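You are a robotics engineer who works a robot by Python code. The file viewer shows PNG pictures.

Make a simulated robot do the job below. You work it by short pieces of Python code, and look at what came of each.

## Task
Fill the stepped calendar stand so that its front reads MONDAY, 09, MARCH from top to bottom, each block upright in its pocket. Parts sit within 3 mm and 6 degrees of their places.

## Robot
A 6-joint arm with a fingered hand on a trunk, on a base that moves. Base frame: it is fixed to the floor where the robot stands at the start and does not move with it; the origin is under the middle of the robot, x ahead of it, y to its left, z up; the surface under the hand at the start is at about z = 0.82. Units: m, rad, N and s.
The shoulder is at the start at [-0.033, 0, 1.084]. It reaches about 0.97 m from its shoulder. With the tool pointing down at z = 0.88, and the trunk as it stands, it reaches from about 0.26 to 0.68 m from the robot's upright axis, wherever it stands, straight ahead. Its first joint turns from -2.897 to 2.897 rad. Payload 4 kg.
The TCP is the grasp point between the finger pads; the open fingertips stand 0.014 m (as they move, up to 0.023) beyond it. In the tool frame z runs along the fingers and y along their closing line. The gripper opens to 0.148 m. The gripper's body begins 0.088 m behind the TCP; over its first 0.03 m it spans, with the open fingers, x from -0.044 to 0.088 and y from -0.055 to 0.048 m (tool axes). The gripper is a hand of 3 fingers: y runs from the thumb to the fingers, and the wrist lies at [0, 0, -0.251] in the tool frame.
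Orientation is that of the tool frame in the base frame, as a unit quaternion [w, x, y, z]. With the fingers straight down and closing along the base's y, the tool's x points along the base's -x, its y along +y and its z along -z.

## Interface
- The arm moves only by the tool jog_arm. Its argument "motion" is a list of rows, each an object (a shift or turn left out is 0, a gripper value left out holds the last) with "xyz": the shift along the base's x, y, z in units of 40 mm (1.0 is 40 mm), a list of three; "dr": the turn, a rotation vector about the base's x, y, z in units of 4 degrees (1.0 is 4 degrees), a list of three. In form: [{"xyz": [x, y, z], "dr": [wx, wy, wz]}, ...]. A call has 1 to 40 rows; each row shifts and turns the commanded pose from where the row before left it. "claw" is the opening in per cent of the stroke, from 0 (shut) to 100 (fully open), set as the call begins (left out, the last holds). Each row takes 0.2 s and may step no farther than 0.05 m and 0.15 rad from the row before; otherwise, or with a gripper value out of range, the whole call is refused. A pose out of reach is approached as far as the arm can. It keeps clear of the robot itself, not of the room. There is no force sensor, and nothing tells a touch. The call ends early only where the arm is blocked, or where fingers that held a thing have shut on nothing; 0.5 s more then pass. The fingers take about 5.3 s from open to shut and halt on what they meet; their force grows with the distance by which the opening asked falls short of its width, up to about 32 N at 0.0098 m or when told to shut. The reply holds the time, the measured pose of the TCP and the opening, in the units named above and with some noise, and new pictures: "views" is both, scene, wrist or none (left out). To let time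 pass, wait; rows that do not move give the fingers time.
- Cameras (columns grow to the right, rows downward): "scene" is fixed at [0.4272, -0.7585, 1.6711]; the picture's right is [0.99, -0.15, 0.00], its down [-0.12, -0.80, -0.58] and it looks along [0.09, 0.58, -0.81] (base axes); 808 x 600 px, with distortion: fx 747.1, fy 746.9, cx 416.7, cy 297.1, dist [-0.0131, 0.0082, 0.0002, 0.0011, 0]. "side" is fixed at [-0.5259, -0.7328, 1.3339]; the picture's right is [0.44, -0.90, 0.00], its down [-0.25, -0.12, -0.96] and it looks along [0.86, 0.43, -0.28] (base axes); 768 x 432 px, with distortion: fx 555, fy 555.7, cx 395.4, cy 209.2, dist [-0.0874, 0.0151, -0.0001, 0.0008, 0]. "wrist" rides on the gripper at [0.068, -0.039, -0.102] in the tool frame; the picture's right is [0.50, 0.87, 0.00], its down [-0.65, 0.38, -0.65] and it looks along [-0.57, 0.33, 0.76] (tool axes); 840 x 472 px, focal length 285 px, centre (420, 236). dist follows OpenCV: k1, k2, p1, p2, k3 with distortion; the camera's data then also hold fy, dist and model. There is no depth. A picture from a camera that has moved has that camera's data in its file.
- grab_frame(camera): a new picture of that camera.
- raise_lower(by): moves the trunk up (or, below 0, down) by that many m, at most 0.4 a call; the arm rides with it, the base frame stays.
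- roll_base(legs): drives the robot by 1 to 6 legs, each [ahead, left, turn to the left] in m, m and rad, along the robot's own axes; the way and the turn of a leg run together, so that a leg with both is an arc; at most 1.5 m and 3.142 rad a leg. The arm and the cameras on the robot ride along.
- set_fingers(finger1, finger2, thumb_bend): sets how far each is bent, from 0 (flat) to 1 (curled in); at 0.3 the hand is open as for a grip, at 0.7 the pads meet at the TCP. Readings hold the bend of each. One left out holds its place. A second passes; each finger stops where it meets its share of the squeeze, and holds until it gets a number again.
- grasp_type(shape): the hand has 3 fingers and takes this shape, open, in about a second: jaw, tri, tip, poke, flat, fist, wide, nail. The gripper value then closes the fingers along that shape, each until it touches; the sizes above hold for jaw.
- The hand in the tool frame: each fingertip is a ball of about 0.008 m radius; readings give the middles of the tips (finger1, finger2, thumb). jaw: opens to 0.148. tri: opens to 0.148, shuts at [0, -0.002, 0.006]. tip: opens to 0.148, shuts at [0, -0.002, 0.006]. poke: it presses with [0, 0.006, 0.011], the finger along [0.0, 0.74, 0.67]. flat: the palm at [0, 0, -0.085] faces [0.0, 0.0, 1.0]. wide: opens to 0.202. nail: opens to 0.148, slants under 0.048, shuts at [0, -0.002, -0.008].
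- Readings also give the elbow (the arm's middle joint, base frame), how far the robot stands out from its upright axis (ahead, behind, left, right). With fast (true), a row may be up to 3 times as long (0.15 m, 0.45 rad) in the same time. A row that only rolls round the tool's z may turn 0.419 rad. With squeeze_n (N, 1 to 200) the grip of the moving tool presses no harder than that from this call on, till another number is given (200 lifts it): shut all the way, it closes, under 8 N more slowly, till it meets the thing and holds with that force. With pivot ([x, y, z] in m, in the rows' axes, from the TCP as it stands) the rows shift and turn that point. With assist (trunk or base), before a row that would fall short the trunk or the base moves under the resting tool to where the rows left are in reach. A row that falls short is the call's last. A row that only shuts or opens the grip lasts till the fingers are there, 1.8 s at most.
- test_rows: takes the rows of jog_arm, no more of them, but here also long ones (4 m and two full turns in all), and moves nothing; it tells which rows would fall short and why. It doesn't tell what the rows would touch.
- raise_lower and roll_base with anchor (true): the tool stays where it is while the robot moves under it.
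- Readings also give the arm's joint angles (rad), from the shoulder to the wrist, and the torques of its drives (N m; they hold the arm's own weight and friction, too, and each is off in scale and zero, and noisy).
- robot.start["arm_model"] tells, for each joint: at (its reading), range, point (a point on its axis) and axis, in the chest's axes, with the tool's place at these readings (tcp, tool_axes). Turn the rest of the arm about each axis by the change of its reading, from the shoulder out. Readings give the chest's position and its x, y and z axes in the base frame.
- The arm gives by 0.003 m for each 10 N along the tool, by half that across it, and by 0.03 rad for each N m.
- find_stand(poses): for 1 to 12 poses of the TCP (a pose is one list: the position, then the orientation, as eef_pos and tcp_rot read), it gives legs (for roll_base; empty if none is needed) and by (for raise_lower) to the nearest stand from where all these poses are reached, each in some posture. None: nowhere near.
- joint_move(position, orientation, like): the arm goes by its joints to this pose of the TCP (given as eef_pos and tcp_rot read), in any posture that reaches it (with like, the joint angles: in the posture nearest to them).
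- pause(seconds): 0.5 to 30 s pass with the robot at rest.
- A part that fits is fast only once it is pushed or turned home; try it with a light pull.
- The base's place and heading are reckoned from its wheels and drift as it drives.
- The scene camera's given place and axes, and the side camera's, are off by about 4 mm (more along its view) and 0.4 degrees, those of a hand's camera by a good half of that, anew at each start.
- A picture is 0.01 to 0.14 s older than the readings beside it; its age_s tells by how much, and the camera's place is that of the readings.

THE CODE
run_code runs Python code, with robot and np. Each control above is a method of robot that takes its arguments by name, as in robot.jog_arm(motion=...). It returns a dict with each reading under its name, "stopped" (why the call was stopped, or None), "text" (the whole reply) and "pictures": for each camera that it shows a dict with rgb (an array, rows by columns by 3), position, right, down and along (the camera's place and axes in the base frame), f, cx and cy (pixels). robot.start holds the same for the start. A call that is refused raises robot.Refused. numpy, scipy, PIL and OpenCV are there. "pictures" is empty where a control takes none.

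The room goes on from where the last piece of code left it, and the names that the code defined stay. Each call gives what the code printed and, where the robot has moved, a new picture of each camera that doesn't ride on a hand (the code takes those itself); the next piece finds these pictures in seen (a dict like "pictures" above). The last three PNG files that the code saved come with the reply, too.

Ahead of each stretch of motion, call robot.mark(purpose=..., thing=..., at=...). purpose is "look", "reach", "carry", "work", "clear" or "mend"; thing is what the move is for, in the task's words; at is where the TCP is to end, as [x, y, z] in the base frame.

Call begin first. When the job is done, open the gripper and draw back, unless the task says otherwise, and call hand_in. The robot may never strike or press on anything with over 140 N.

Request:
begin()

```text
The code runs in /workdir/runs/start0.
clock: 0.0
eef_pos: [0.2257, -0.3591, 1.1705]
tcp_rot: [0.0, 0.0, 1.0, 0.0]
width: 0.1481
shape: jaw
bend: [0.3, 0.3, 0.3]
fingertips: [[0.0713, 0.0414, 0.006], [-0.0713, 0.0412, 0.0062], [-0.0004, -0.0822, 0.0061]]
joint angles: [1.061, 0.066, 0.0, 1.6, 0.145, 1.396, -2.651]
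joint torques: [1.26, -11.52, 0.45, -7.55, 0.0, -0.1, -0.01]
elbow: [0.0598, -0.0562, 1.4456]
trunk travel left (down, up): [-0.236, 0.081]
robot x, y, heading: [-0.0003, -0.0002, -0.001]
stands out: [0.309, 0.299, 0.361, 0.449]
chest position: [-0.0633, -0.0004, 1.0878]
chest axes: [[0.9867, 0.0, -0.1628], [0.0, 1.0, 0.0], [0.1628, 0.0, 0.9867]]
at 0 s; pictures: scene, side
```

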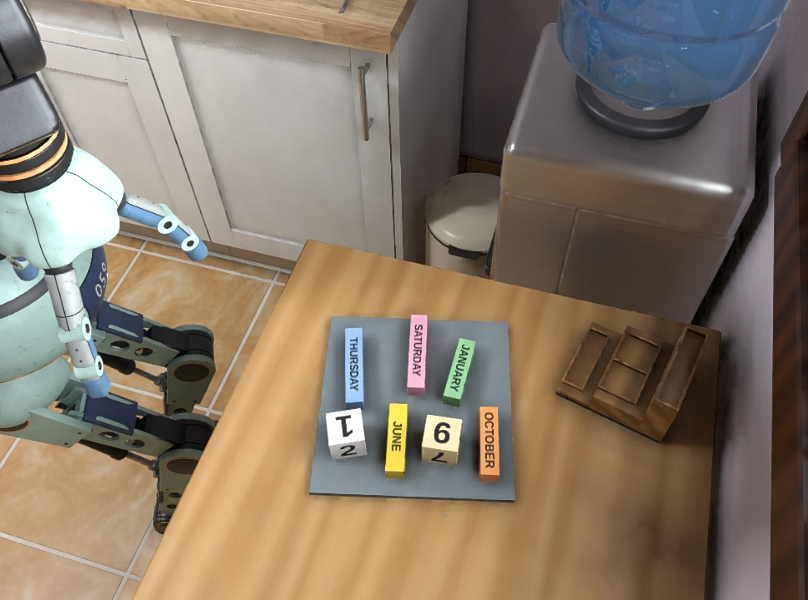

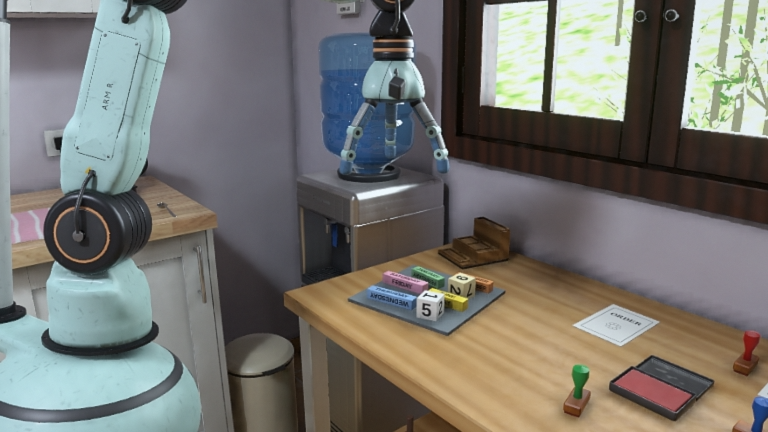

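```python
from PIL import Image
import cv2
print(robot.start.keys())
print(robot.start['arm_model'])
for k,v in robot.start['pictures'].items():
    print(k,{a:(b if a!='rgb' else b.shape) for a,b in v.items()})
def crop(p,box,s,name):
    im=Image.fromarray(p['rgb'] if isinstance(p,dict) else p).crop(box)
    im=im.resize((int(im.width*s),int(im.height*s)),Image.LANCZOS); im.save(name)
P=robot.start['pictures']
crop(P['scene'],(295,295,535,515),5,'a.png')
crop(P['side'],(335,205,525,345),6,'b.png')
w=robot.grab_frame(camera='wrist')
print(w['text'])
Image.fromarray(w['pictures']['wrist']['rgb']).save('c.png')
```

```text
dict_keys(['stopped', 'text', 'clock', 'eef_pos', 'tcp_rot', 'width', 'shape', 'bend', 'fingertips', 'joint angles', 'joint torques', 'elbow', 'trunk travel left (down, up)', 'robot x, y, heading', 'stands out', 'chest position', 'chest axes', 'pictures', 'arm_model'])
{'at': [1.06064, 0.06702, 0.0, 1.59994, 0.14556, 1.39574, -2.6515], 'range': [[-2.86234, 2.86234], [-1.46608, 2.05949], [0.0, 0.0], [0.03491, 2.56563], [-2.86234, 2.86234], [-2.00713, 2.00713], [-3.00197, 3.00197]], 'point': [[0.03, 0.0, -0.1675], [0.03, 0.0, 0.0], [0.0337, -0.0066, 0.1121], [0.0608, -0.055, 0.371], [0.1163, -0.1543, 0.3982], [0.2305, -0.3584, 0.3757], [0.242, -0.3584, 0.3066]], 'axis': [[0.0, 0.0, -1.0], [0.8727, 0.4883, 0.0], [0.0, 0.0, 0.0], [0.8727, 0.4883, 0.0], [0.486, -0.8686, -0.096], [0.8703, 0.471, 0.1443], [0.1636, 0.0001, -0.9865]], 'slides': [False, False, False, False, False, False, False], 'tcp': [0.2715, -0.3584, 0.1284], 'tool_axes': [[-0.9865, -0.0003, -0.1636], [-0.0003, 1.0, 0.0], [0.1636, 0.0001, -0.9865]]}
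scene {'position': array([ 0.4272, -0.7585,  1.6711]), 'right': array([ 0.9884, -0.1516,  0.    ]), 'down': array([-0.1231, -0.8027, -0.5835]), 'along': array([ 0.0885,  0.5768, -0.8121]), 'f': 747.1, 'cx': 416.7, 'cy': 297.1, 'fy': 746.9, 'dist': array([-0.0131,  0.0082,  0.0002,  0.0011,  0.    ]), 'model': 'radial', 'age_s': 0.078, 'rgb': (600, 808, 3)}
wrist {'position': array([ 0.1583, -0.3981,  1.2724]), 'right': array([-5.008e-01,  8.656e-01, -7.000e-04]), 'down': array([0.6544, 0.3792, 0.6543]), 'along': array([ 0.5666,  0.3271, -0.7563]), 'f': 285.1, 'cx': 420.0, 'cy': 236.0, 'age_s': 0.021, 'rgb': (472, 840, 3)}
side {'position': array([-0.5259, -0.7328,  1.3339]), 'right': array([ 0.4447, -0.8957,  0.    ]), 'down': array([-0.2474, -0.1229, -0.9611]), 'along': array([ 0.8608,  0.4274, -0.2763]), 'f': 555.0, 'cx': 395.4, 'cy': 209.2, 'fy': 555.7, 'dist': array([-0.0874,  0.0151, -0.0001,  0.0008,  0.    ]), 'model': 'radial', 'age_s': 0.053, 'rgb': (432, 768, 3)}
taken
at 0 s; pictures: a.png, b.png, c.png
```

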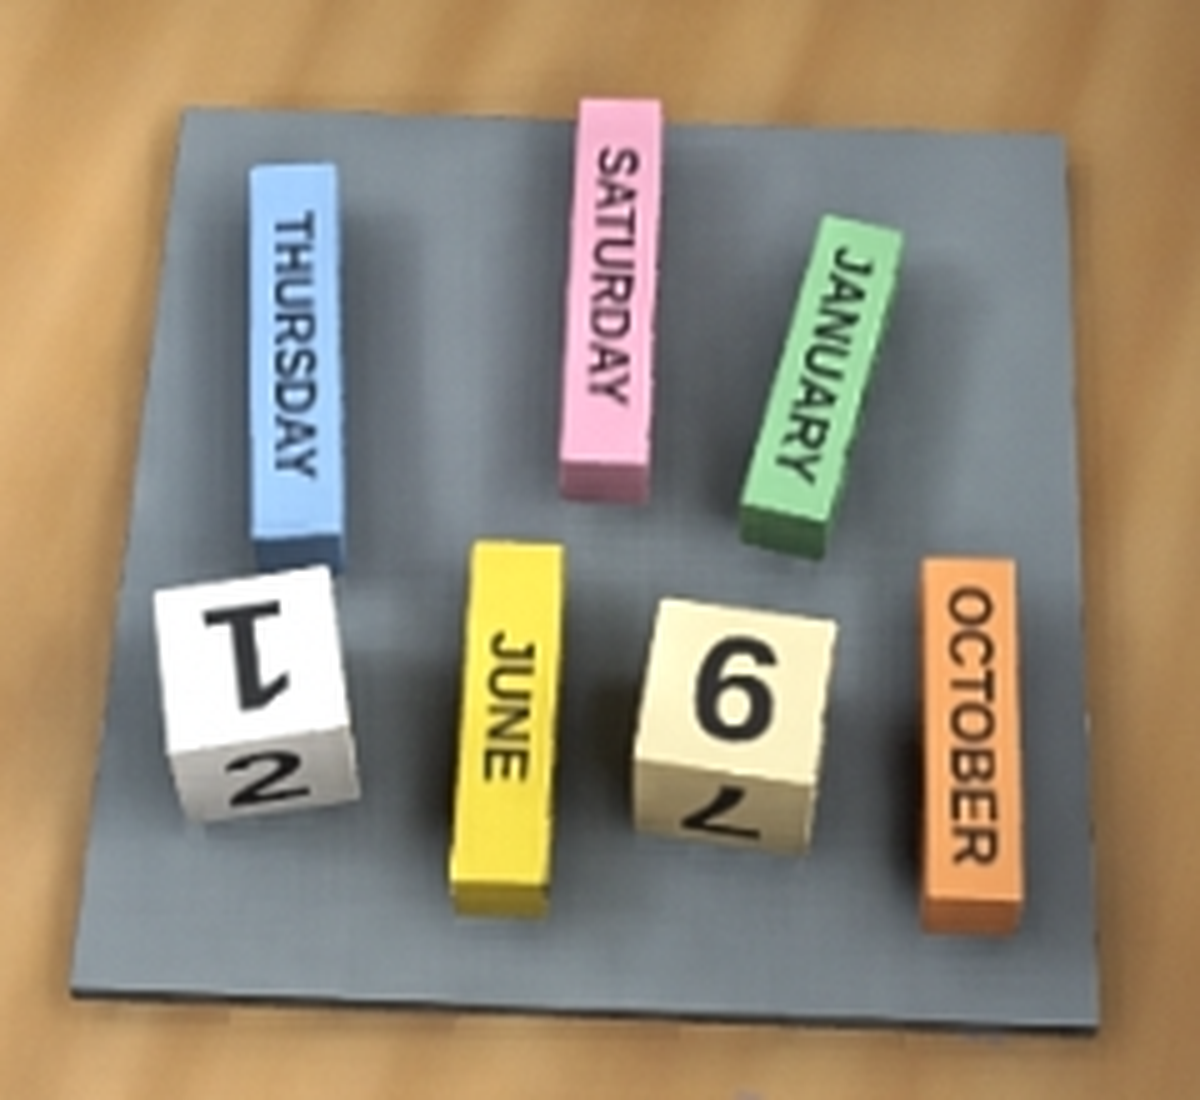

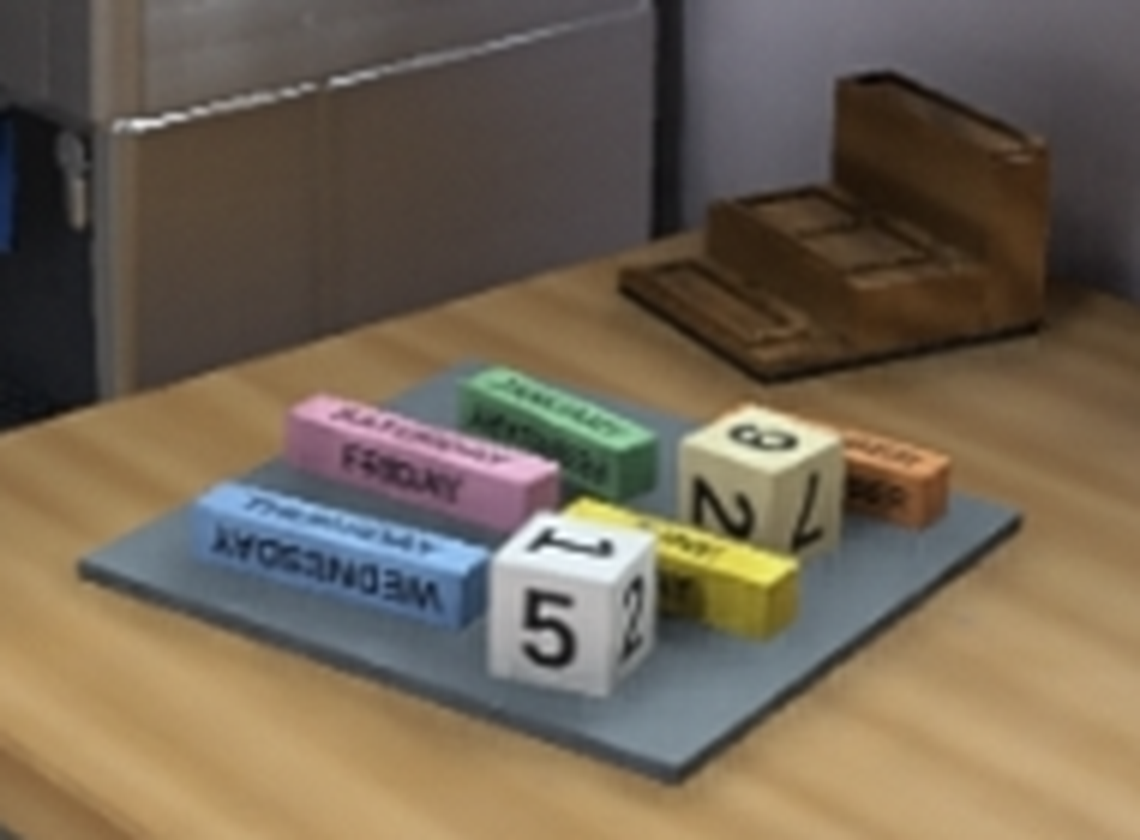

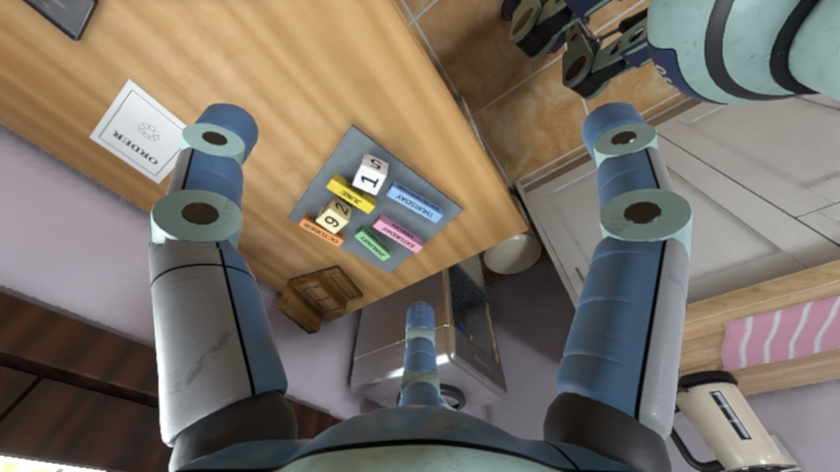

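```python
def avg(cam,n=8):
    ps=[robot.grab_frame(camera=cam)['pictures'][cam] for i in range(n)]
    p=dict(ps[0]); p['rgbf']=np.mean([q['rgb'].astype(float) for q in ps],0); p['rgb']=p['rgbf'].round().astype(np.uint8)
    for k in ['position','right','down','along']:
        p[k]=np.mean([q[k] for q in ps],0)
    return p
S0=avg('scene',12); D0=avg('side',12); W0=avg('wrist',12)
def gam(p,g=0.6):
    return (255*(p['rgbf']/255)**g).astype(np.uint8)
crop(gam(S0),(545,310,735,450),7,'a.png')
crop(gam(D0),(430,205,520,275),13,'b.png')
crop(gam(W0,0.8),(265,115,475,340),5,'c.png')
print(robot.grab_frame(camera='wrist').keys())
```

```text
dict_keys(['stopped', 'text', 'taken', 'pictures'])
at 0 s; pictures: a.png, b.png, c.png
```

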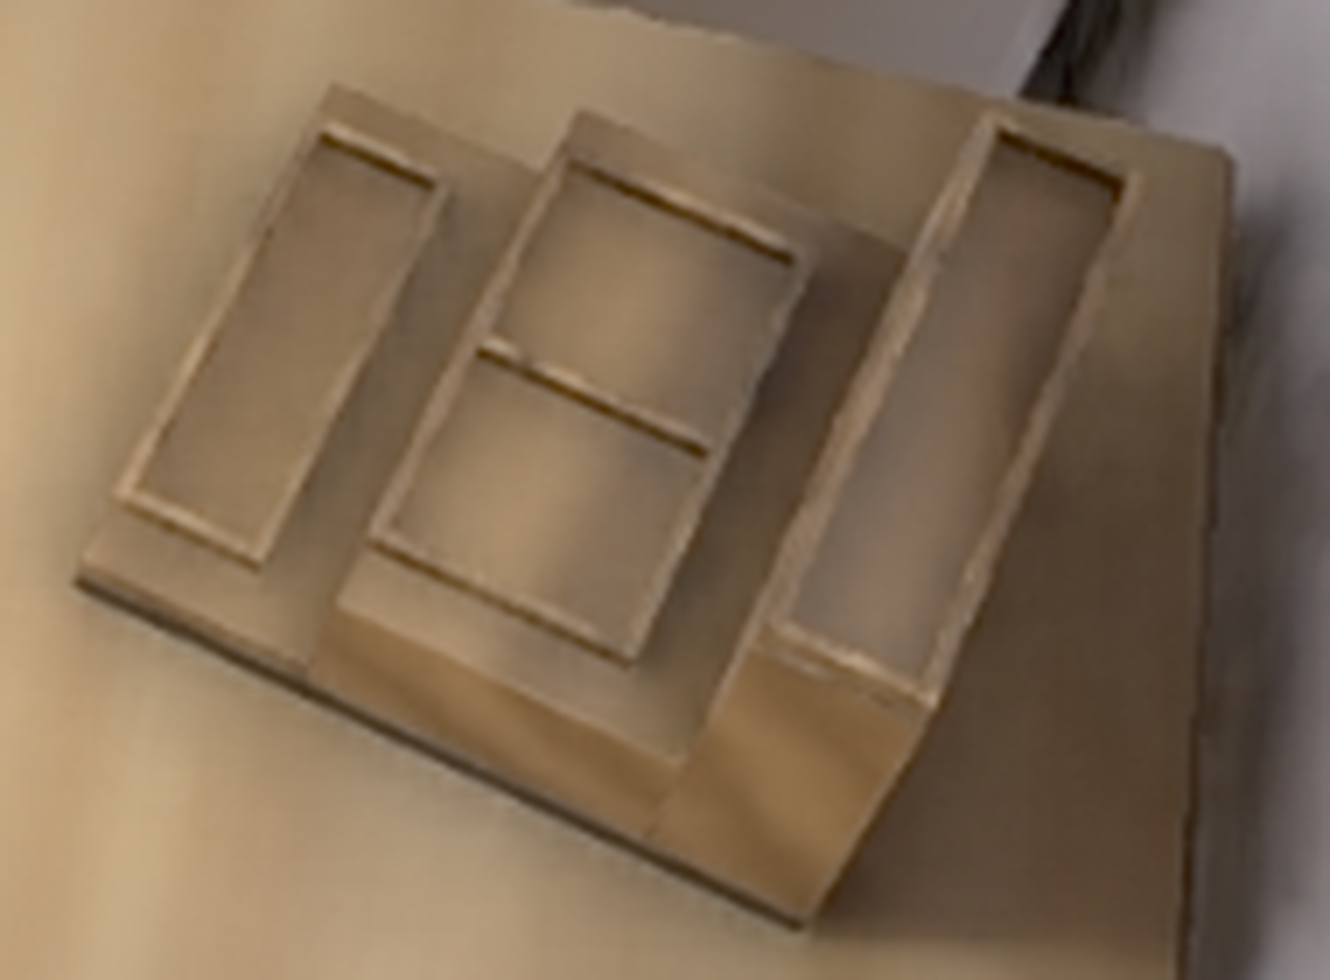

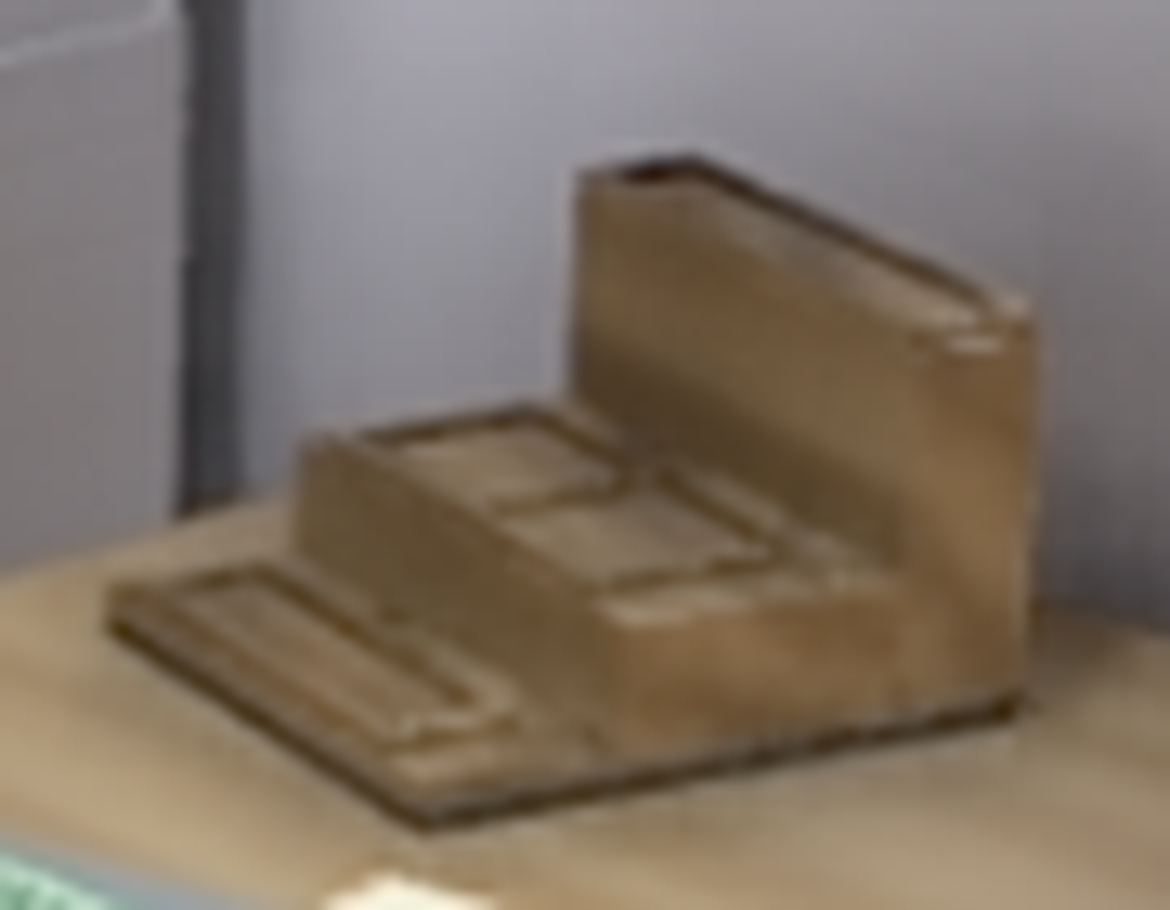

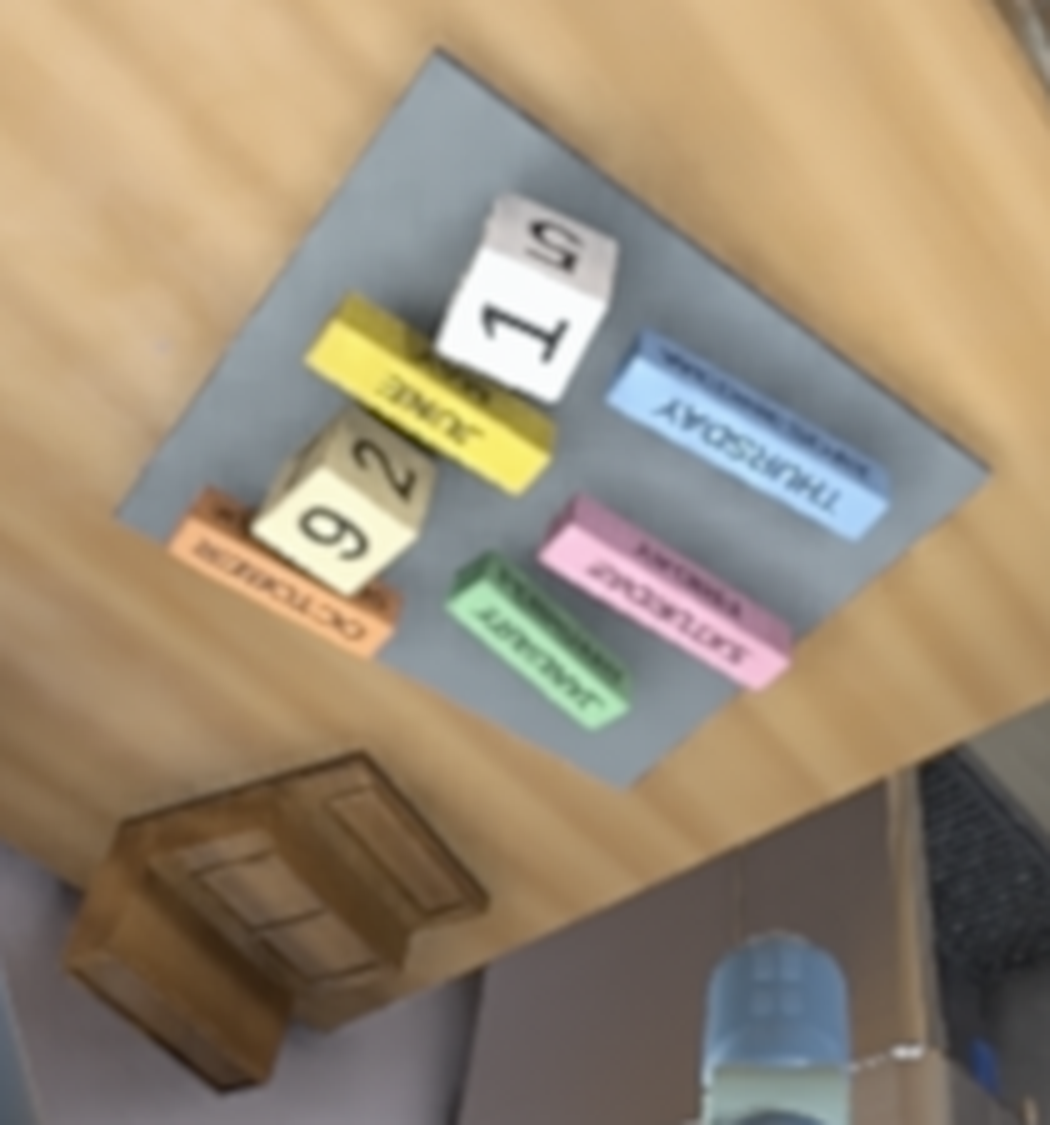

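```python
from scipy.spatial.transform import Rotation as Rot
from scipy.optimize import least_squares
np.set_printoptions(precision=4,suppress=True,linewidth=160)
def camR(p):
    M=np.array([p['right'],p['down'],p['along']],float)
    u,s,vt=np.linalg.svd(M); return u@vt
def camK(p):
    return np.array([[p['f'],0,p['cx']],[0,p.get('fy',p['f']),p['cy']],[0,0,1.]])
def camD(p): return np.array(p.get('dist',np.zeros(5)),float)
def proj(p,X):
    X=np.atleast_2d(X).astype(float); c=(X-p['position'])@camR(p).T
    x=c[:,0]/c[:,2]; y=c[:,1]/c[:,2]; k1,k2,p1,p2,k3=camD(p); r=x*x+y*y; g=1+k1*r+k2*r*r+k3*r**3
    xd=x*g+2*p1*x*y+p2*(r+2*x*x); yd=y*g+p1*(r+2*y*y)+2*p2*x*y
    return np.c_[p['f']*xd+p['cx'],p.get('fy',p['f'])*yd+p['cy']]
def ray(p,uv):
    n=cv2.undistortPoints(np.array(uv,float).reshape(1,1,2),camK(p),camD(p)).ravel()
    d=camR(p).T@np.array([n[0],n[1],1]); return d/np.linalg.norm(d)
def onz(p,uv,z):
    d=ray(p,uv); return p['position']+d*(z-p['position'][2])/d[2]
def tri(obs):
    A=np.zeros((3,3));b=np.zeros(3)
    for p,uv in obs:
        d=ray(p,uv);M=np.eye(3)-np.outer(d,d);A+=M;b+=M@p['position']
    X=np.linalg.solve(A,b)
    return X,[ (proj(p,X)[0]-uv).round(1) for p,uv in obs]
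sA=lambda x,y:np.array([295+x/5,295+y/5])
dA=lambda x,y:np.array([335+x/6,205+y/6])
wA=lambda x,y:np.array([265+x/5,115+y/5])
sB=lambda x,y:np.array([545+x/7,310+y/7])
dB=lambda x,y:np.array([430+x/13,205+y/13])
pts={
'mat--':[(S0,sA(72,987)),(D0,dA(678,770)),(W0,wA(437,52))],
'mat+-':[(S0,sA(1100,1024)),(D0,dA(1022,513)),(W0,wA(113,517))],
'mat-+':[(S0,sA(183,108)),(D0,dA(78,564)),(W0,wA(990,472))],
'mat++':[(S0,sA(1063,135)),(W0,wA(627,792))],
'white t--':[(S0,sA(170,752)),(D0,dA(612,582)),(W0,wA(478,249))],
'white t+-':[(S0,sA(349,724)),(D0,dA(657,532)),(W0,wA(437,352))],
'white t-+':[(S0,sA(153,592)),(D0,dA(489,565)),(W0,wA(606,300))],
'white t++':[(S0,sA(329,565)),(D0,dA(543,513)),(W0,wA(559,405))],
'cream t--':[(S0,sA(635,757)),(D0,dA(770,474)),(W0,wA(307,463))],
'cream t+-':[(S0,sA(818,781)),(D0,dA(845,434)),(W0,wA(251,532))],
'cream t-+':[(S0,sA(661,598)),(D0,dA(678,441)),(W0,wA(418,532))],
'stand b--':[(S0,sB(73,584)),(D0,dB(422,836)),(W0,wA(362,750))],
'stand b+-':[(S0,sB(803,934)),(D0,dB(1022,716)),(W0,wA(120,822))],
'stand t+-':[(S0,sB(938,702)),(D0,dB(1036,302)),(W0,wA(66,968))],
'stand t++':[(S0,sB(1143,172)),(D0,dB(695,150)),(W0,wA(222,1096))],
}
for k,o in pts.items(): print(k,*tri(o))
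crop(gam(D0,0.8),(405,260,455,295),22,'a.png')
crop(gam(W0,0.8),(348,218,398,266),20,'b.png')
crop(gam(D0,0.8),(360,260,500,330),9,'c.png')
```

```text
mat-- [ 0.351  -0.4109  0.8225] [array([-0.8, -4.7]), array([1.7, 1.5]), array([-1.1, -0.2])]
mat+- [ 0.5892 -0.4552  0.8212] [array([-1.3, -5.4]), array([2. , 1.5]), array([-0.8,  0.1])]
mat-+ [ 0.3973 -0.1649  0.8214] [array([-1.6, -2.8]), array([1.4, 1.5]), array([-0.5,  0.7])]
mat++ [ 0.6401 -0.2044  0.8111] [array([ 0.2, -2.6]), array([-0.9, -1.2])]
white t-- [ 0.3816 -0.3758  0.8669] [array([-0.7, -4.4]), array([2. , 1.2]), array([-0.3, -0.4])]
white t+- [ 0.4235 -0.3741  0.8663] [array([-0.9, -4.8]), array([1.7, 1.4]), array([-0.9, -0.3])]
white t-+ [ 0.3802 -0.333   0.8641] [array([-1.2, -3.8]), array([1.9, 1.4]), array([-0.3,  0.2])]
white t++ [ 0.4234 -0.3318  0.8648] [array([-0.8, -4.4]), array([1.1, 1.4]), array([-1.4, -0.4])]
cream t-- [ 0.4875 -0.3936  0.8662] [array([-1.6, -3.9]), array([3. , 1.1]), array([1.1, 0.4])]
cream t+- [ 0.5289 -0.4046  0.8661] [array([-1.5, -5. ]), array([1.9, 1.6]), array([-0.9,  0.3])]
cream t-+ [ 0.5003 -0.3521  0.8643] [array([-1.6, -4.6]), array([1.7, 1.7]), array([-0.8,  0.4])]
stand b-- [ 0.6737 -0.3236  0.8169] [array([-1.3, -4.4]), array([1.4, 1.4]), array([-0.8,  0.1])]
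stand b+- [ 0.7839 -0.4093  0.8161] [array([-1.7, -5.8]), array([1.6, 1.7]), array([-1.2,  0.3])]
stand t+- [ 0.7854 -0.4057  0.8991] [array([-1.9, -6.5]), array([1.3, 2.2]), array([-2. ,  0.7])]
stand t++ [ 0.8575 -0.3137  0.8987] [array([-1.7, -4.5]), array([1.1, 1.7]), array([-1.1,  0.7])]
at 0 s; pictures: a.png, b.png, c.png
```

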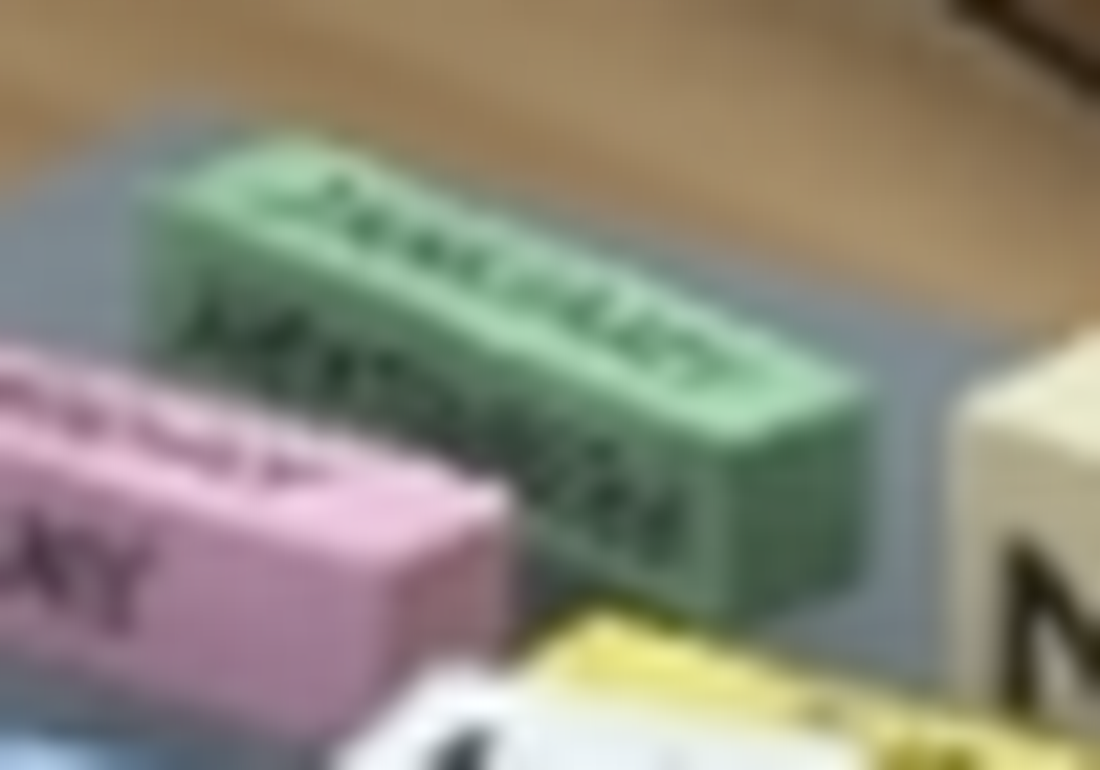

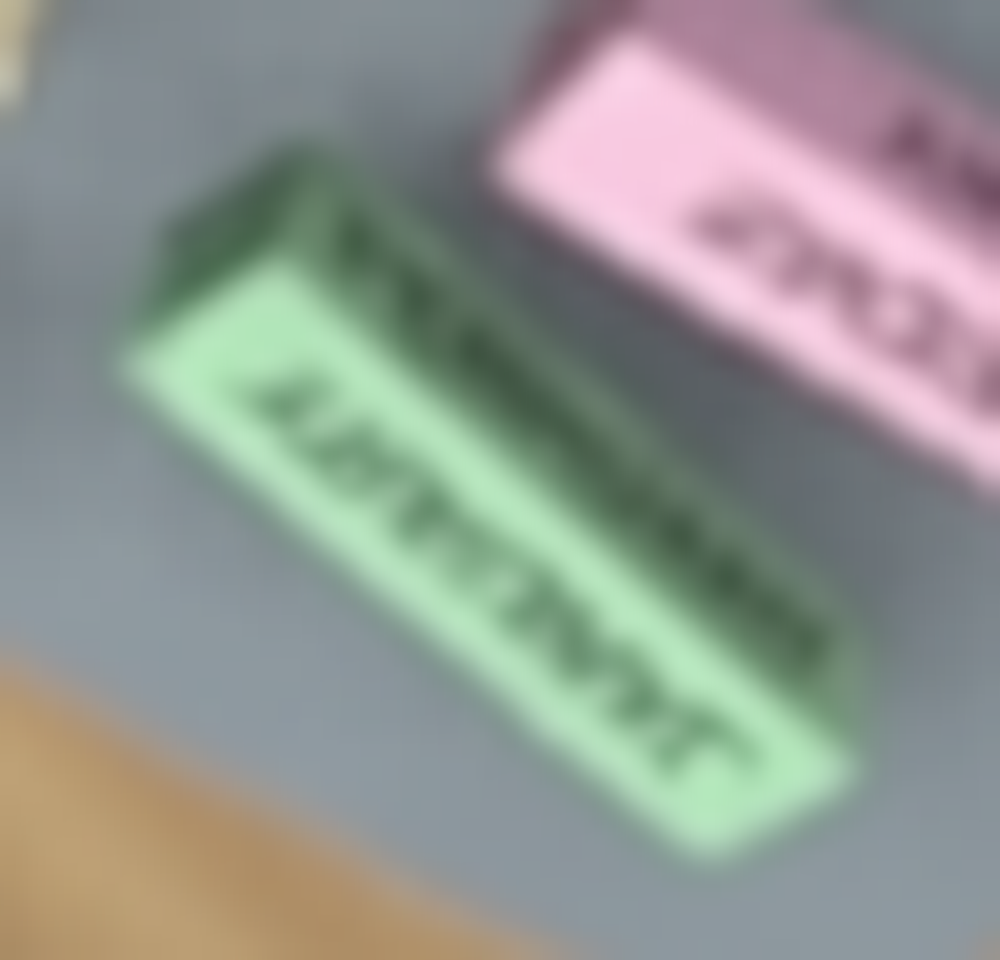

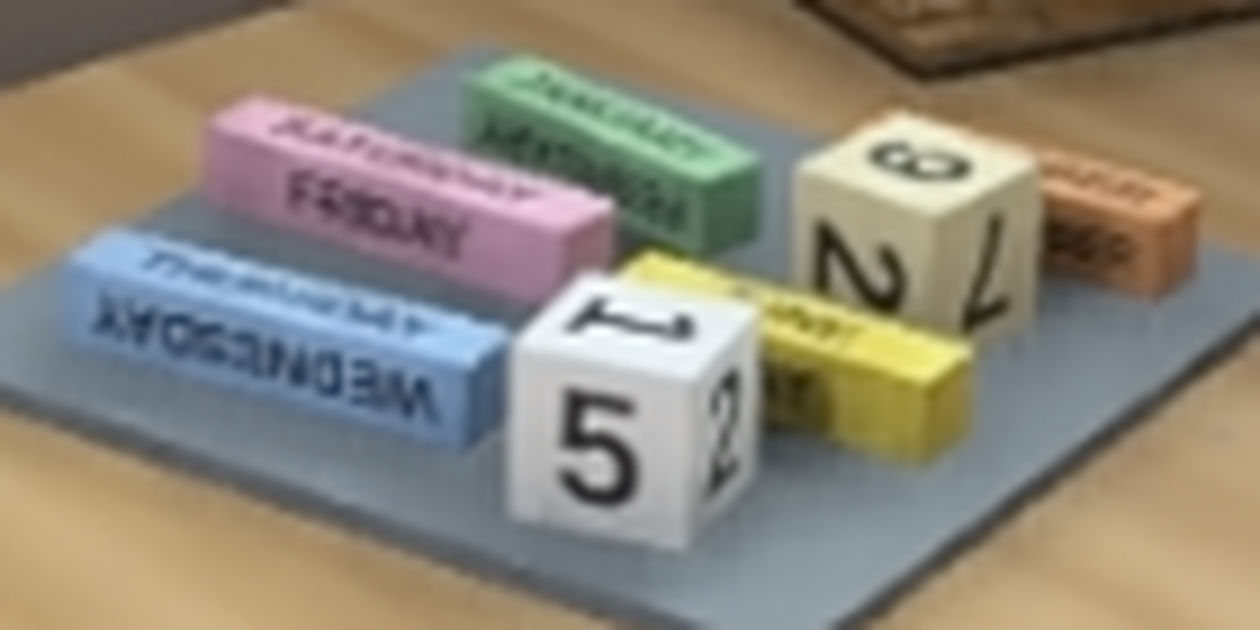

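```python
for n,uv in [('table corner',(307,240)),('edge',(135,600)),('far corner',(721,331)),('back edge',(703,600))]:
    print(n,onz(S0,uv,0.816))
print('table corner',tri([(S0,(307,240)),(D0,(284,292)),(W0,(527,233))]))
print('disp top near-left',tri([(S0,(505,150)),(D0,(356,198))]))
print('disp top near-right',tri([(S0,(748,192)),(D0,(441,178))]))
for n,uv in [('wheel1',(190,412)),('wheel2',(165,530)),('cab',(290,268)),('cab2',(130,233))]:
    print(n,onz(S0,uv,0.0))
def quat(R):
    q=Rot.from_matrix(R).as_quat(); return [float(q[3]),float(q[0]),float(q[1]),float(q[2])]
def mat(q): return Rot.from_quat([q[1],q[2],q[3],q[0]]).as_matrix()
def frame(z,y):
    z=np.array(z,float);z/=np.linalg.norm(z);y=np.array(y,float);y-=z*(y@z);y/=np.linalg.norm(y);return np.c_[np.cross(y,z),y,z]
U=np.array([0.789,-0.614,0]);V=np.array([0.614,0.789,0]);Z=np.array([0,0,1.])
O=np.array([0.6737,-0.3236,0.816])+V*0.058
for nm,p in [('month',O+U*0.015+Z*0.03),('cube',O+U*0.07+Z*0.07+V*0.024),('day',O+U*0.125+Z*0.1)]:
    for el in [90,70,55,45,30]:
        a=np.radians(el);R=frame(U*np.cos(a)-Z*np.sin(a),U+Z)
        r=robot.find_stand(poses=[list(map(float,p))+quat(R)])
        print(nm,el,p,r['text'])
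crop(gam(S0,0.7),(0,200,300,600),3,'a.png')
crop(gam(D0,0.6),(0,200,460,432),3,'b.png')
crop(gam(W0,0.7),(400,0,840,300),3,'c.png')
```

```text
table corner [ 0.3744 -0.0226  0.816 ]
edge [ 0.1534 -0.508   0.816 ]
far corner [ 0.9225 -0.2705  0.816 ]
back edge [ 0.7677 -0.6017  0.816 ]
table corner (array([ 0.3753, -0.0146,  0.8171]), [array([ 0.2, -4.6]), array([2.2, 0.8]), array([ 0.5, -2. ])])
disp top near-left (array([ 0.6587, -0.0333,  0.9682]), [array([-0.4, -1.1]), array([0.4, 0.4])])
disp top near-right (array([ 0.9512, -0.1534,  0.9706]), [array([-1.4, -4.3]), array([1.6, 1.2])])
wheel1 [-0.001   0.1663  0.    ]
wheel2 [-0.0504 -0.125   0.    ]
cab [0.2695 0.5833 0.    ]
cab2 [-0.1901  0.7862  0.    ]
month 90 [ 0.7211 -0.287   0.846 ] legs: [[0.075, -0.225, 0.0]]
by: 0.0
month 70 [ 0.7211 -0.287   0.846 ] legs: [[0.075, -0.15, 0.0]]
by: 0.0
month 55 [ 0.7211 -0.287   0.846 ] legs: [[0.075, -0.075, 0.0]]
by: 0.0
month 45 [ 0.7211 -0.287   0.846 ] legs: [[0.075, 0.0, 0.0]]
by: 0.0
month 30 [ 0.7211 -0.287   0.846 ] legs: [[0.075, 0.0, 0.0]]
by: 0.0
cube 90 [ 0.7793 -0.3019  0.886 ] legs: None
by: None
cube 70 [ 0.7793 -0.3019  0.886 ] legs: [[0.075, -0.15, 0.0]]
by: 0.0
cube 55 [ 0.7793 -0.3019  0.886 ] legs: [[0.3, 0.225, 0.0], [0.0, 0.0, 0.262]]
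by: 0.0
cube 45 [ 0.7793 -0.3019  0.886 ] legs: [[0.075, -0.15, 0.0]]
by: 0.0
cube 30 [ 0.7793 -0.3019  0.886 ] legs: [[0.075, -0.075, 0.0]]
by: 0.0
day 90 [ 0.8079 -0.3546  0.916 ] legs: None
by: None
day 70 [ 0.8079 -0.3546  0.916 ] legs: [[0.075, -0.225, 0.0], [0.0, 0.0, 1.047]]
by: 0.0
day 55 [ 0.8079 -0.3546  0.916 ] legs: [[0.075, -0.225, 0.0]]
by: 0.0
day 45 [ 0.8079 -0.3546  0.916 ] legs: [[0.075, -0.15, 0.0]]
by: 0.0
day 30 [ 0.8079 -0.3546  0.916 ] legs: [[0.075, -0.15, 0.0]]
by: 0.0
at 0 s; pictures: scene, side, a.png, b.png, c.png
```

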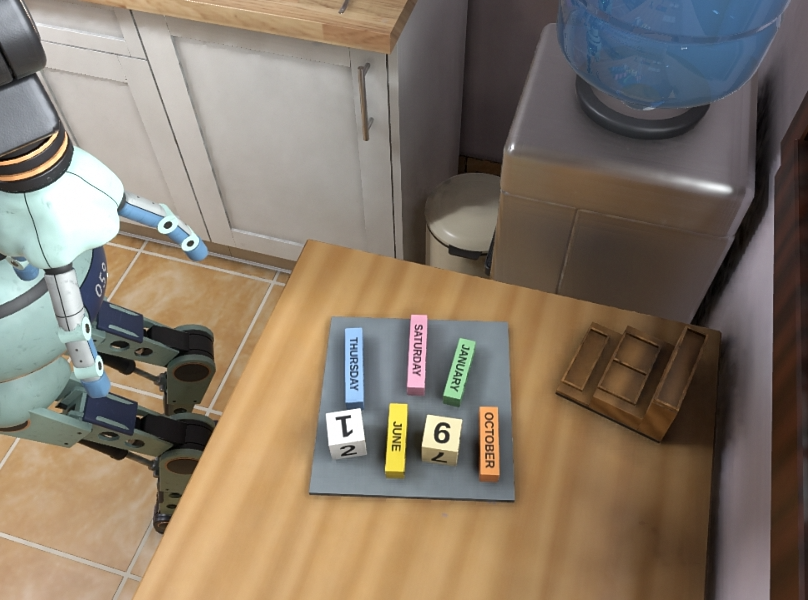

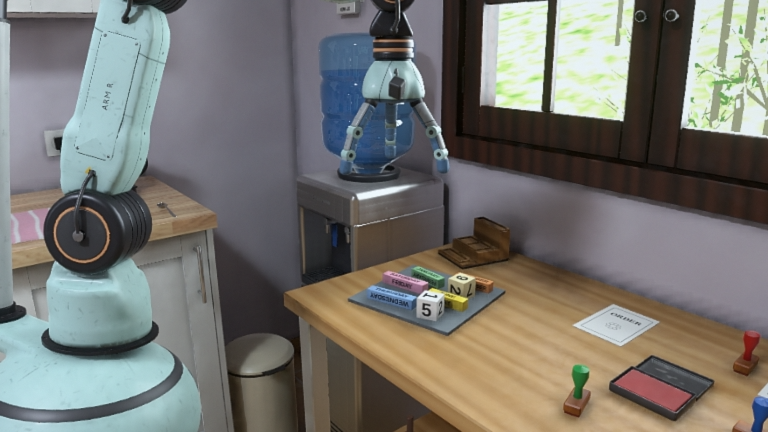

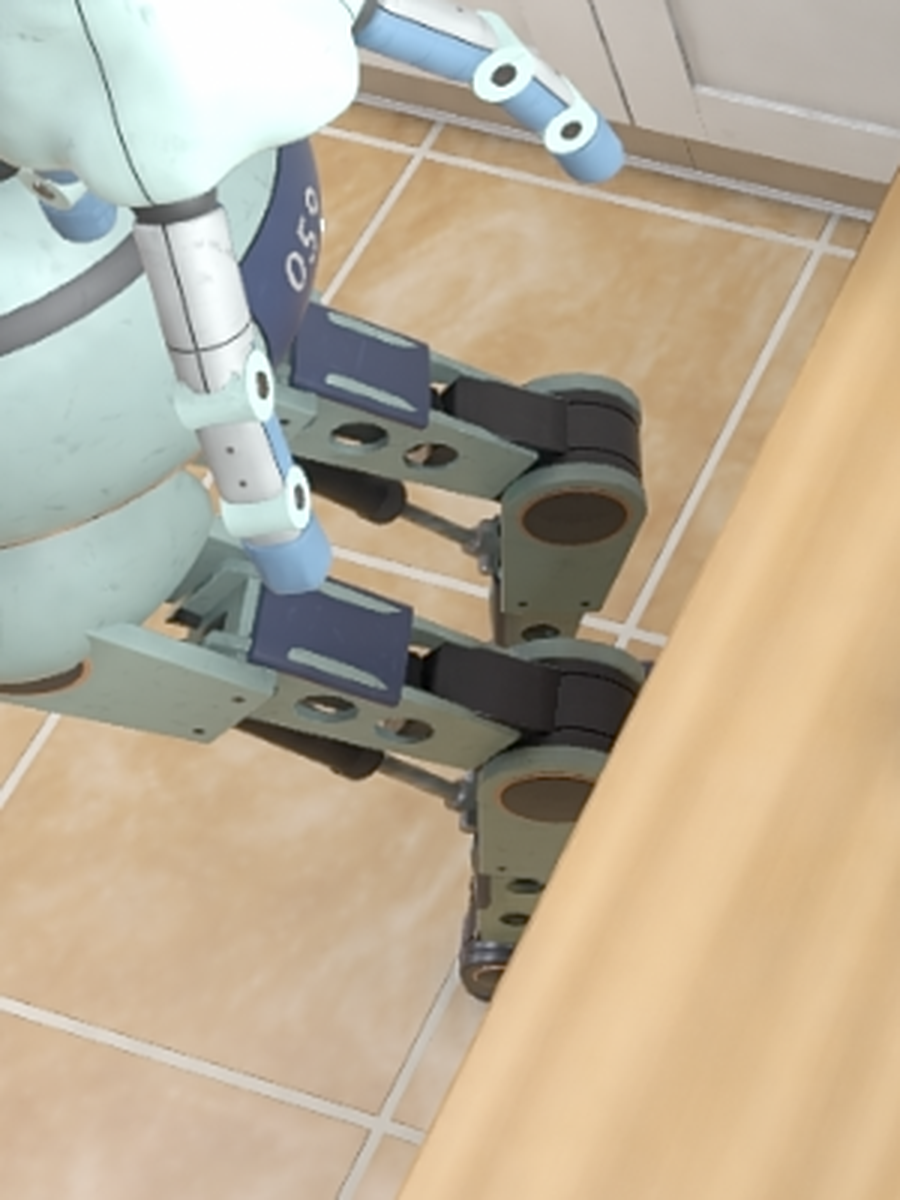

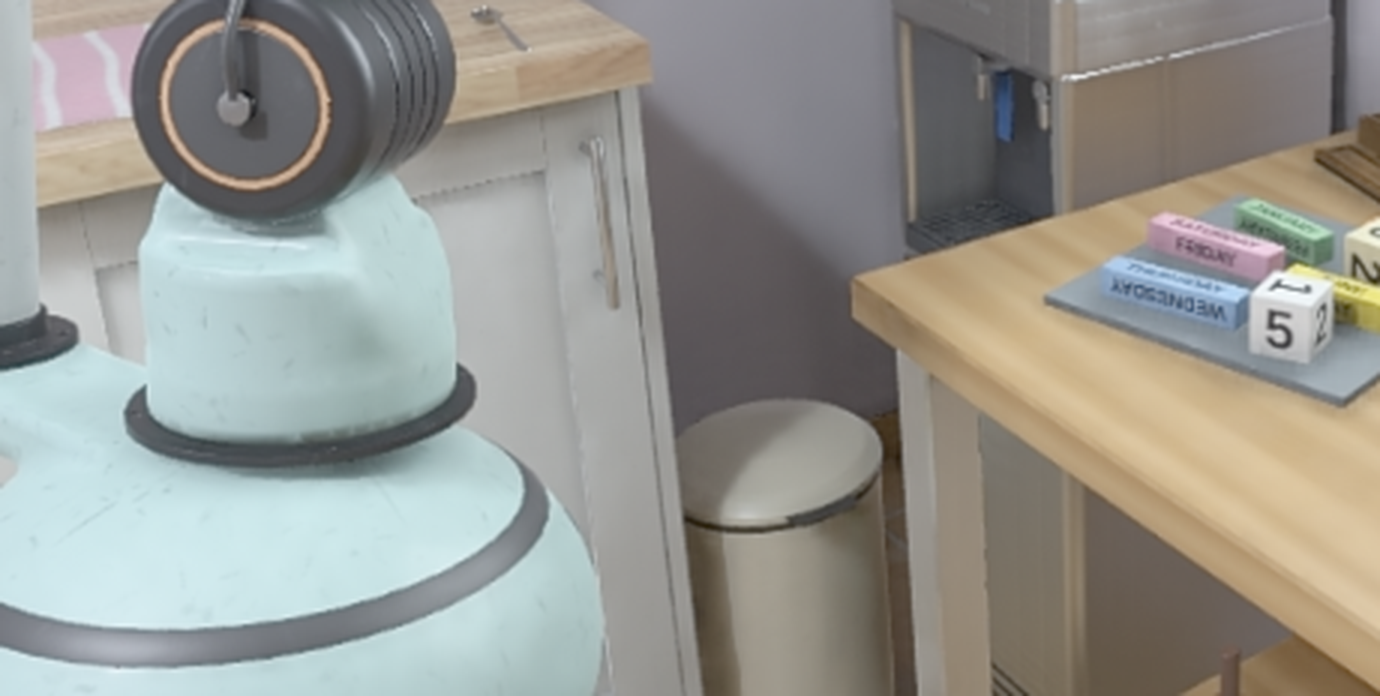

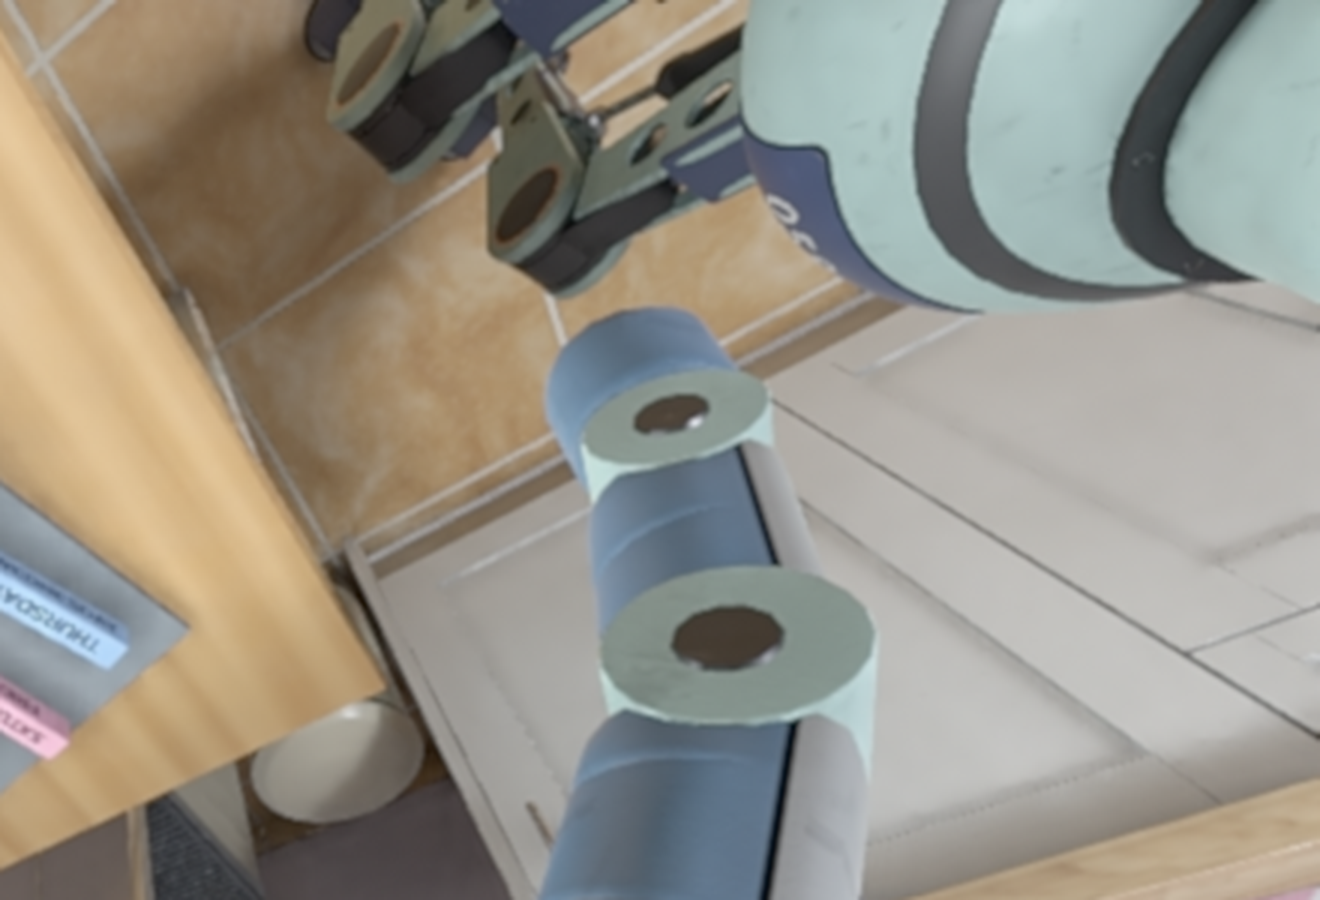

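```python
AM=robot.start['arm_model']
JI=[0,1,3,4,5,6]
AT=np.array(AM['at']);PT=np.array(AM['point']);AX=np.array(AM['axis']);RG=np.array(AM['range'])
T0=np.array(AM['tcp']);R0=np.array(AM['tool_axes']).T
def rv(a,t):
    a=np.array(a,float);a=a/np.linalg.norm(a);K=np.array([[0,-a[2],a[1]],[a[2],0,-a[0]],[-a[1],a[0],0]]);return np.eye(3)+np.sin(t)*K+(1-np.cos(t))*K@K
def fk(q,chest,full=False):
    cp,cR=chest;R=np.eye(3);t=np.zeros(3);ps=[]
    for j,a in zip(JI,q):
        ps.append(cp+cR@(R@PT[j]+t))
        Rj=rv(AX[j],a-AT[j]);tj=PT[j]-Rj@PT[j];t=R@tj+t;R=R@Rj
    p=cp+cR@(R@T0+t);Rt=cR@R@R0
    return (p,Rt,np.array(ps)) if full else (p,Rt)
def chest_of(r): return np.array(r['chest position']),np.array(r['chest axes']).T
def q_of(r): return np.array(r['joint angles'])[JI]
st=robot.start
C0=chest_of(st)
print(fk(q_of(st),C0,True))
def chest_at(x,y,h):
    Rz=rv(Z,h);return Rz@C0[0]+[x,y,0],Rz@C0[1]
for e in [0.035,0.2,0.4,0.6,0.8,1.0,2.0,2.3,2.56]:
    q=q_of(st).copy();q[2]=e;ps=fk(q,C0,True)[2];print(e,np.linalg.norm(ps[4]-ps[1]))
print('kneeL',tri([(S0,(575/3,200+517/3)),(W0,(400+528/3,203/3))]))
print('kneeR',tri([(S0,(555/3,200+797/3)),(W0,(400+370/3,62/3))]))
for z in [0.9,0.85,0.8,0.75,0.7]:
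    print(z,onz(W0,(400+742/3,100/3),z))
for uv in [(183,367),(196,385),(201,400),(202,425)]:
    d=ray(D0,uv);c=np.array([-0.07,0,0]);t=((c-D0['position'])[:2]@d[:2])/(d[:2]@d[:2]);print(uv,D0['position']+d*t)
for z in [0,0.15,0.3,0.45]: print('under',z,onz(D0,(428,415),z),onz(D0,(397,430),z))
# finger joints in the finger's plane
Rt=mat(st['tcp_rot']);pt=np.array(st['eef_pos'])
def to_tool(p,r):
    Rt=mat(r['tcp_rot']);pt=np.array(r['eef_pos']);q=dict(p)
    q['position']=Rt.T@(p['position']-pt)
    for k in ['right','down','along']: q[k]=Rt.T@p[k]
    return q
WT=to_tool(W0,st);print({k:WT[k] for k in ['position','right','down','along']})
print(proj(WT,np.array(st['fingertips'])))
crop(gam(W0,0.8),(140,90,340,472),3,'a.png');crop(gam(W0,0.8),(520,90,720,472),3,'b.png');crop(gam(D0,0.8),(325,0,465,190),6,'c.png')
```

```text
(array([ 0.2252, -0.3588,  1.1707]), array([[-1.    ,  0.0003,  0.0007],
       [ 0.0003,  1.    , -0.0008],
       [-0.0007, -0.0009, -1.    ]]), array([[-0.061 , -0.0004,  0.9176],
       [-0.0337, -0.0004,  1.0829],
       [ 0.0569, -0.0551,  1.4441],
       [ 0.1161, -0.1544,  1.462 ],
       [ 0.2251, -0.3585,  1.4214],
       [ 0.2251, -0.3586,  1.3514]]))
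0.035 0.7212163143932788
0.2 0.7240011128552721
0.4 0.7207846243244018
0.6 0.7103774742789047
0.8 0.6928842491314345
1.0 0.668480783316868
2.0 0.45369685953117317
2.3 0.36451932295837647
2.56 0.28070009473499435
kneeL (array([0.0793, 0.0886, 0.3085]), [array([-0. ,  0.1]), array([0. , 0.1])])
kneeR (array([ 0.0765, -0.1308,  0.3308]), [array([-0.2,  0.2]), array([0. , 0.2])])
0.9 [ 0.0675 -0.1702  0.9   ]
0.85 [ 0.0553 -0.1396  0.85  ]
0.8 [ 0.0431 -0.109   0.8   ]
0.75 [ 0.0309 -0.0784  0.75  ]
0.7 [ 0.0188 -0.0478  0.7   ]
(183, 367) [ 0.0199 -0.0746  0.8416]
(196, 385) [ 0.0309 -0.087   0.805 ]
(201, 400) [ 0.0339 -0.0906  0.775 ]
(202, 425) [ 0.0314 -0.0875  0.7254]
under 0 [ 1.1386 -0.0452  0.    ] [1.0067 0.0218 0.    ]
under 0.15 [ 0.9515 -0.1225  0.15  ] [ 0.8343 -0.063   0.15  ]
under 0.3 [ 0.7643 -0.1999  0.3   ] [ 0.662  -0.1479  0.3   ]
under 0.45 [ 0.5771 -0.2772  0.45  ] [ 0.4896 -0.2328  0.45  ]
{'position': array([ 0.0674, -0.039 , -0.1019]), 'right': array([0.5008, 0.8656, 0.0007]), 'down': array([-0.6544,  0.3792, -0.6543]), 'along': array([-0.5666,  0.3271,  0.7563])}
[[613.203  120.9275]
 [420.0649 313.0853]
 [228.2537 121.1879]]
at 0 s; pictures: a.png, b.png, c.png
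```

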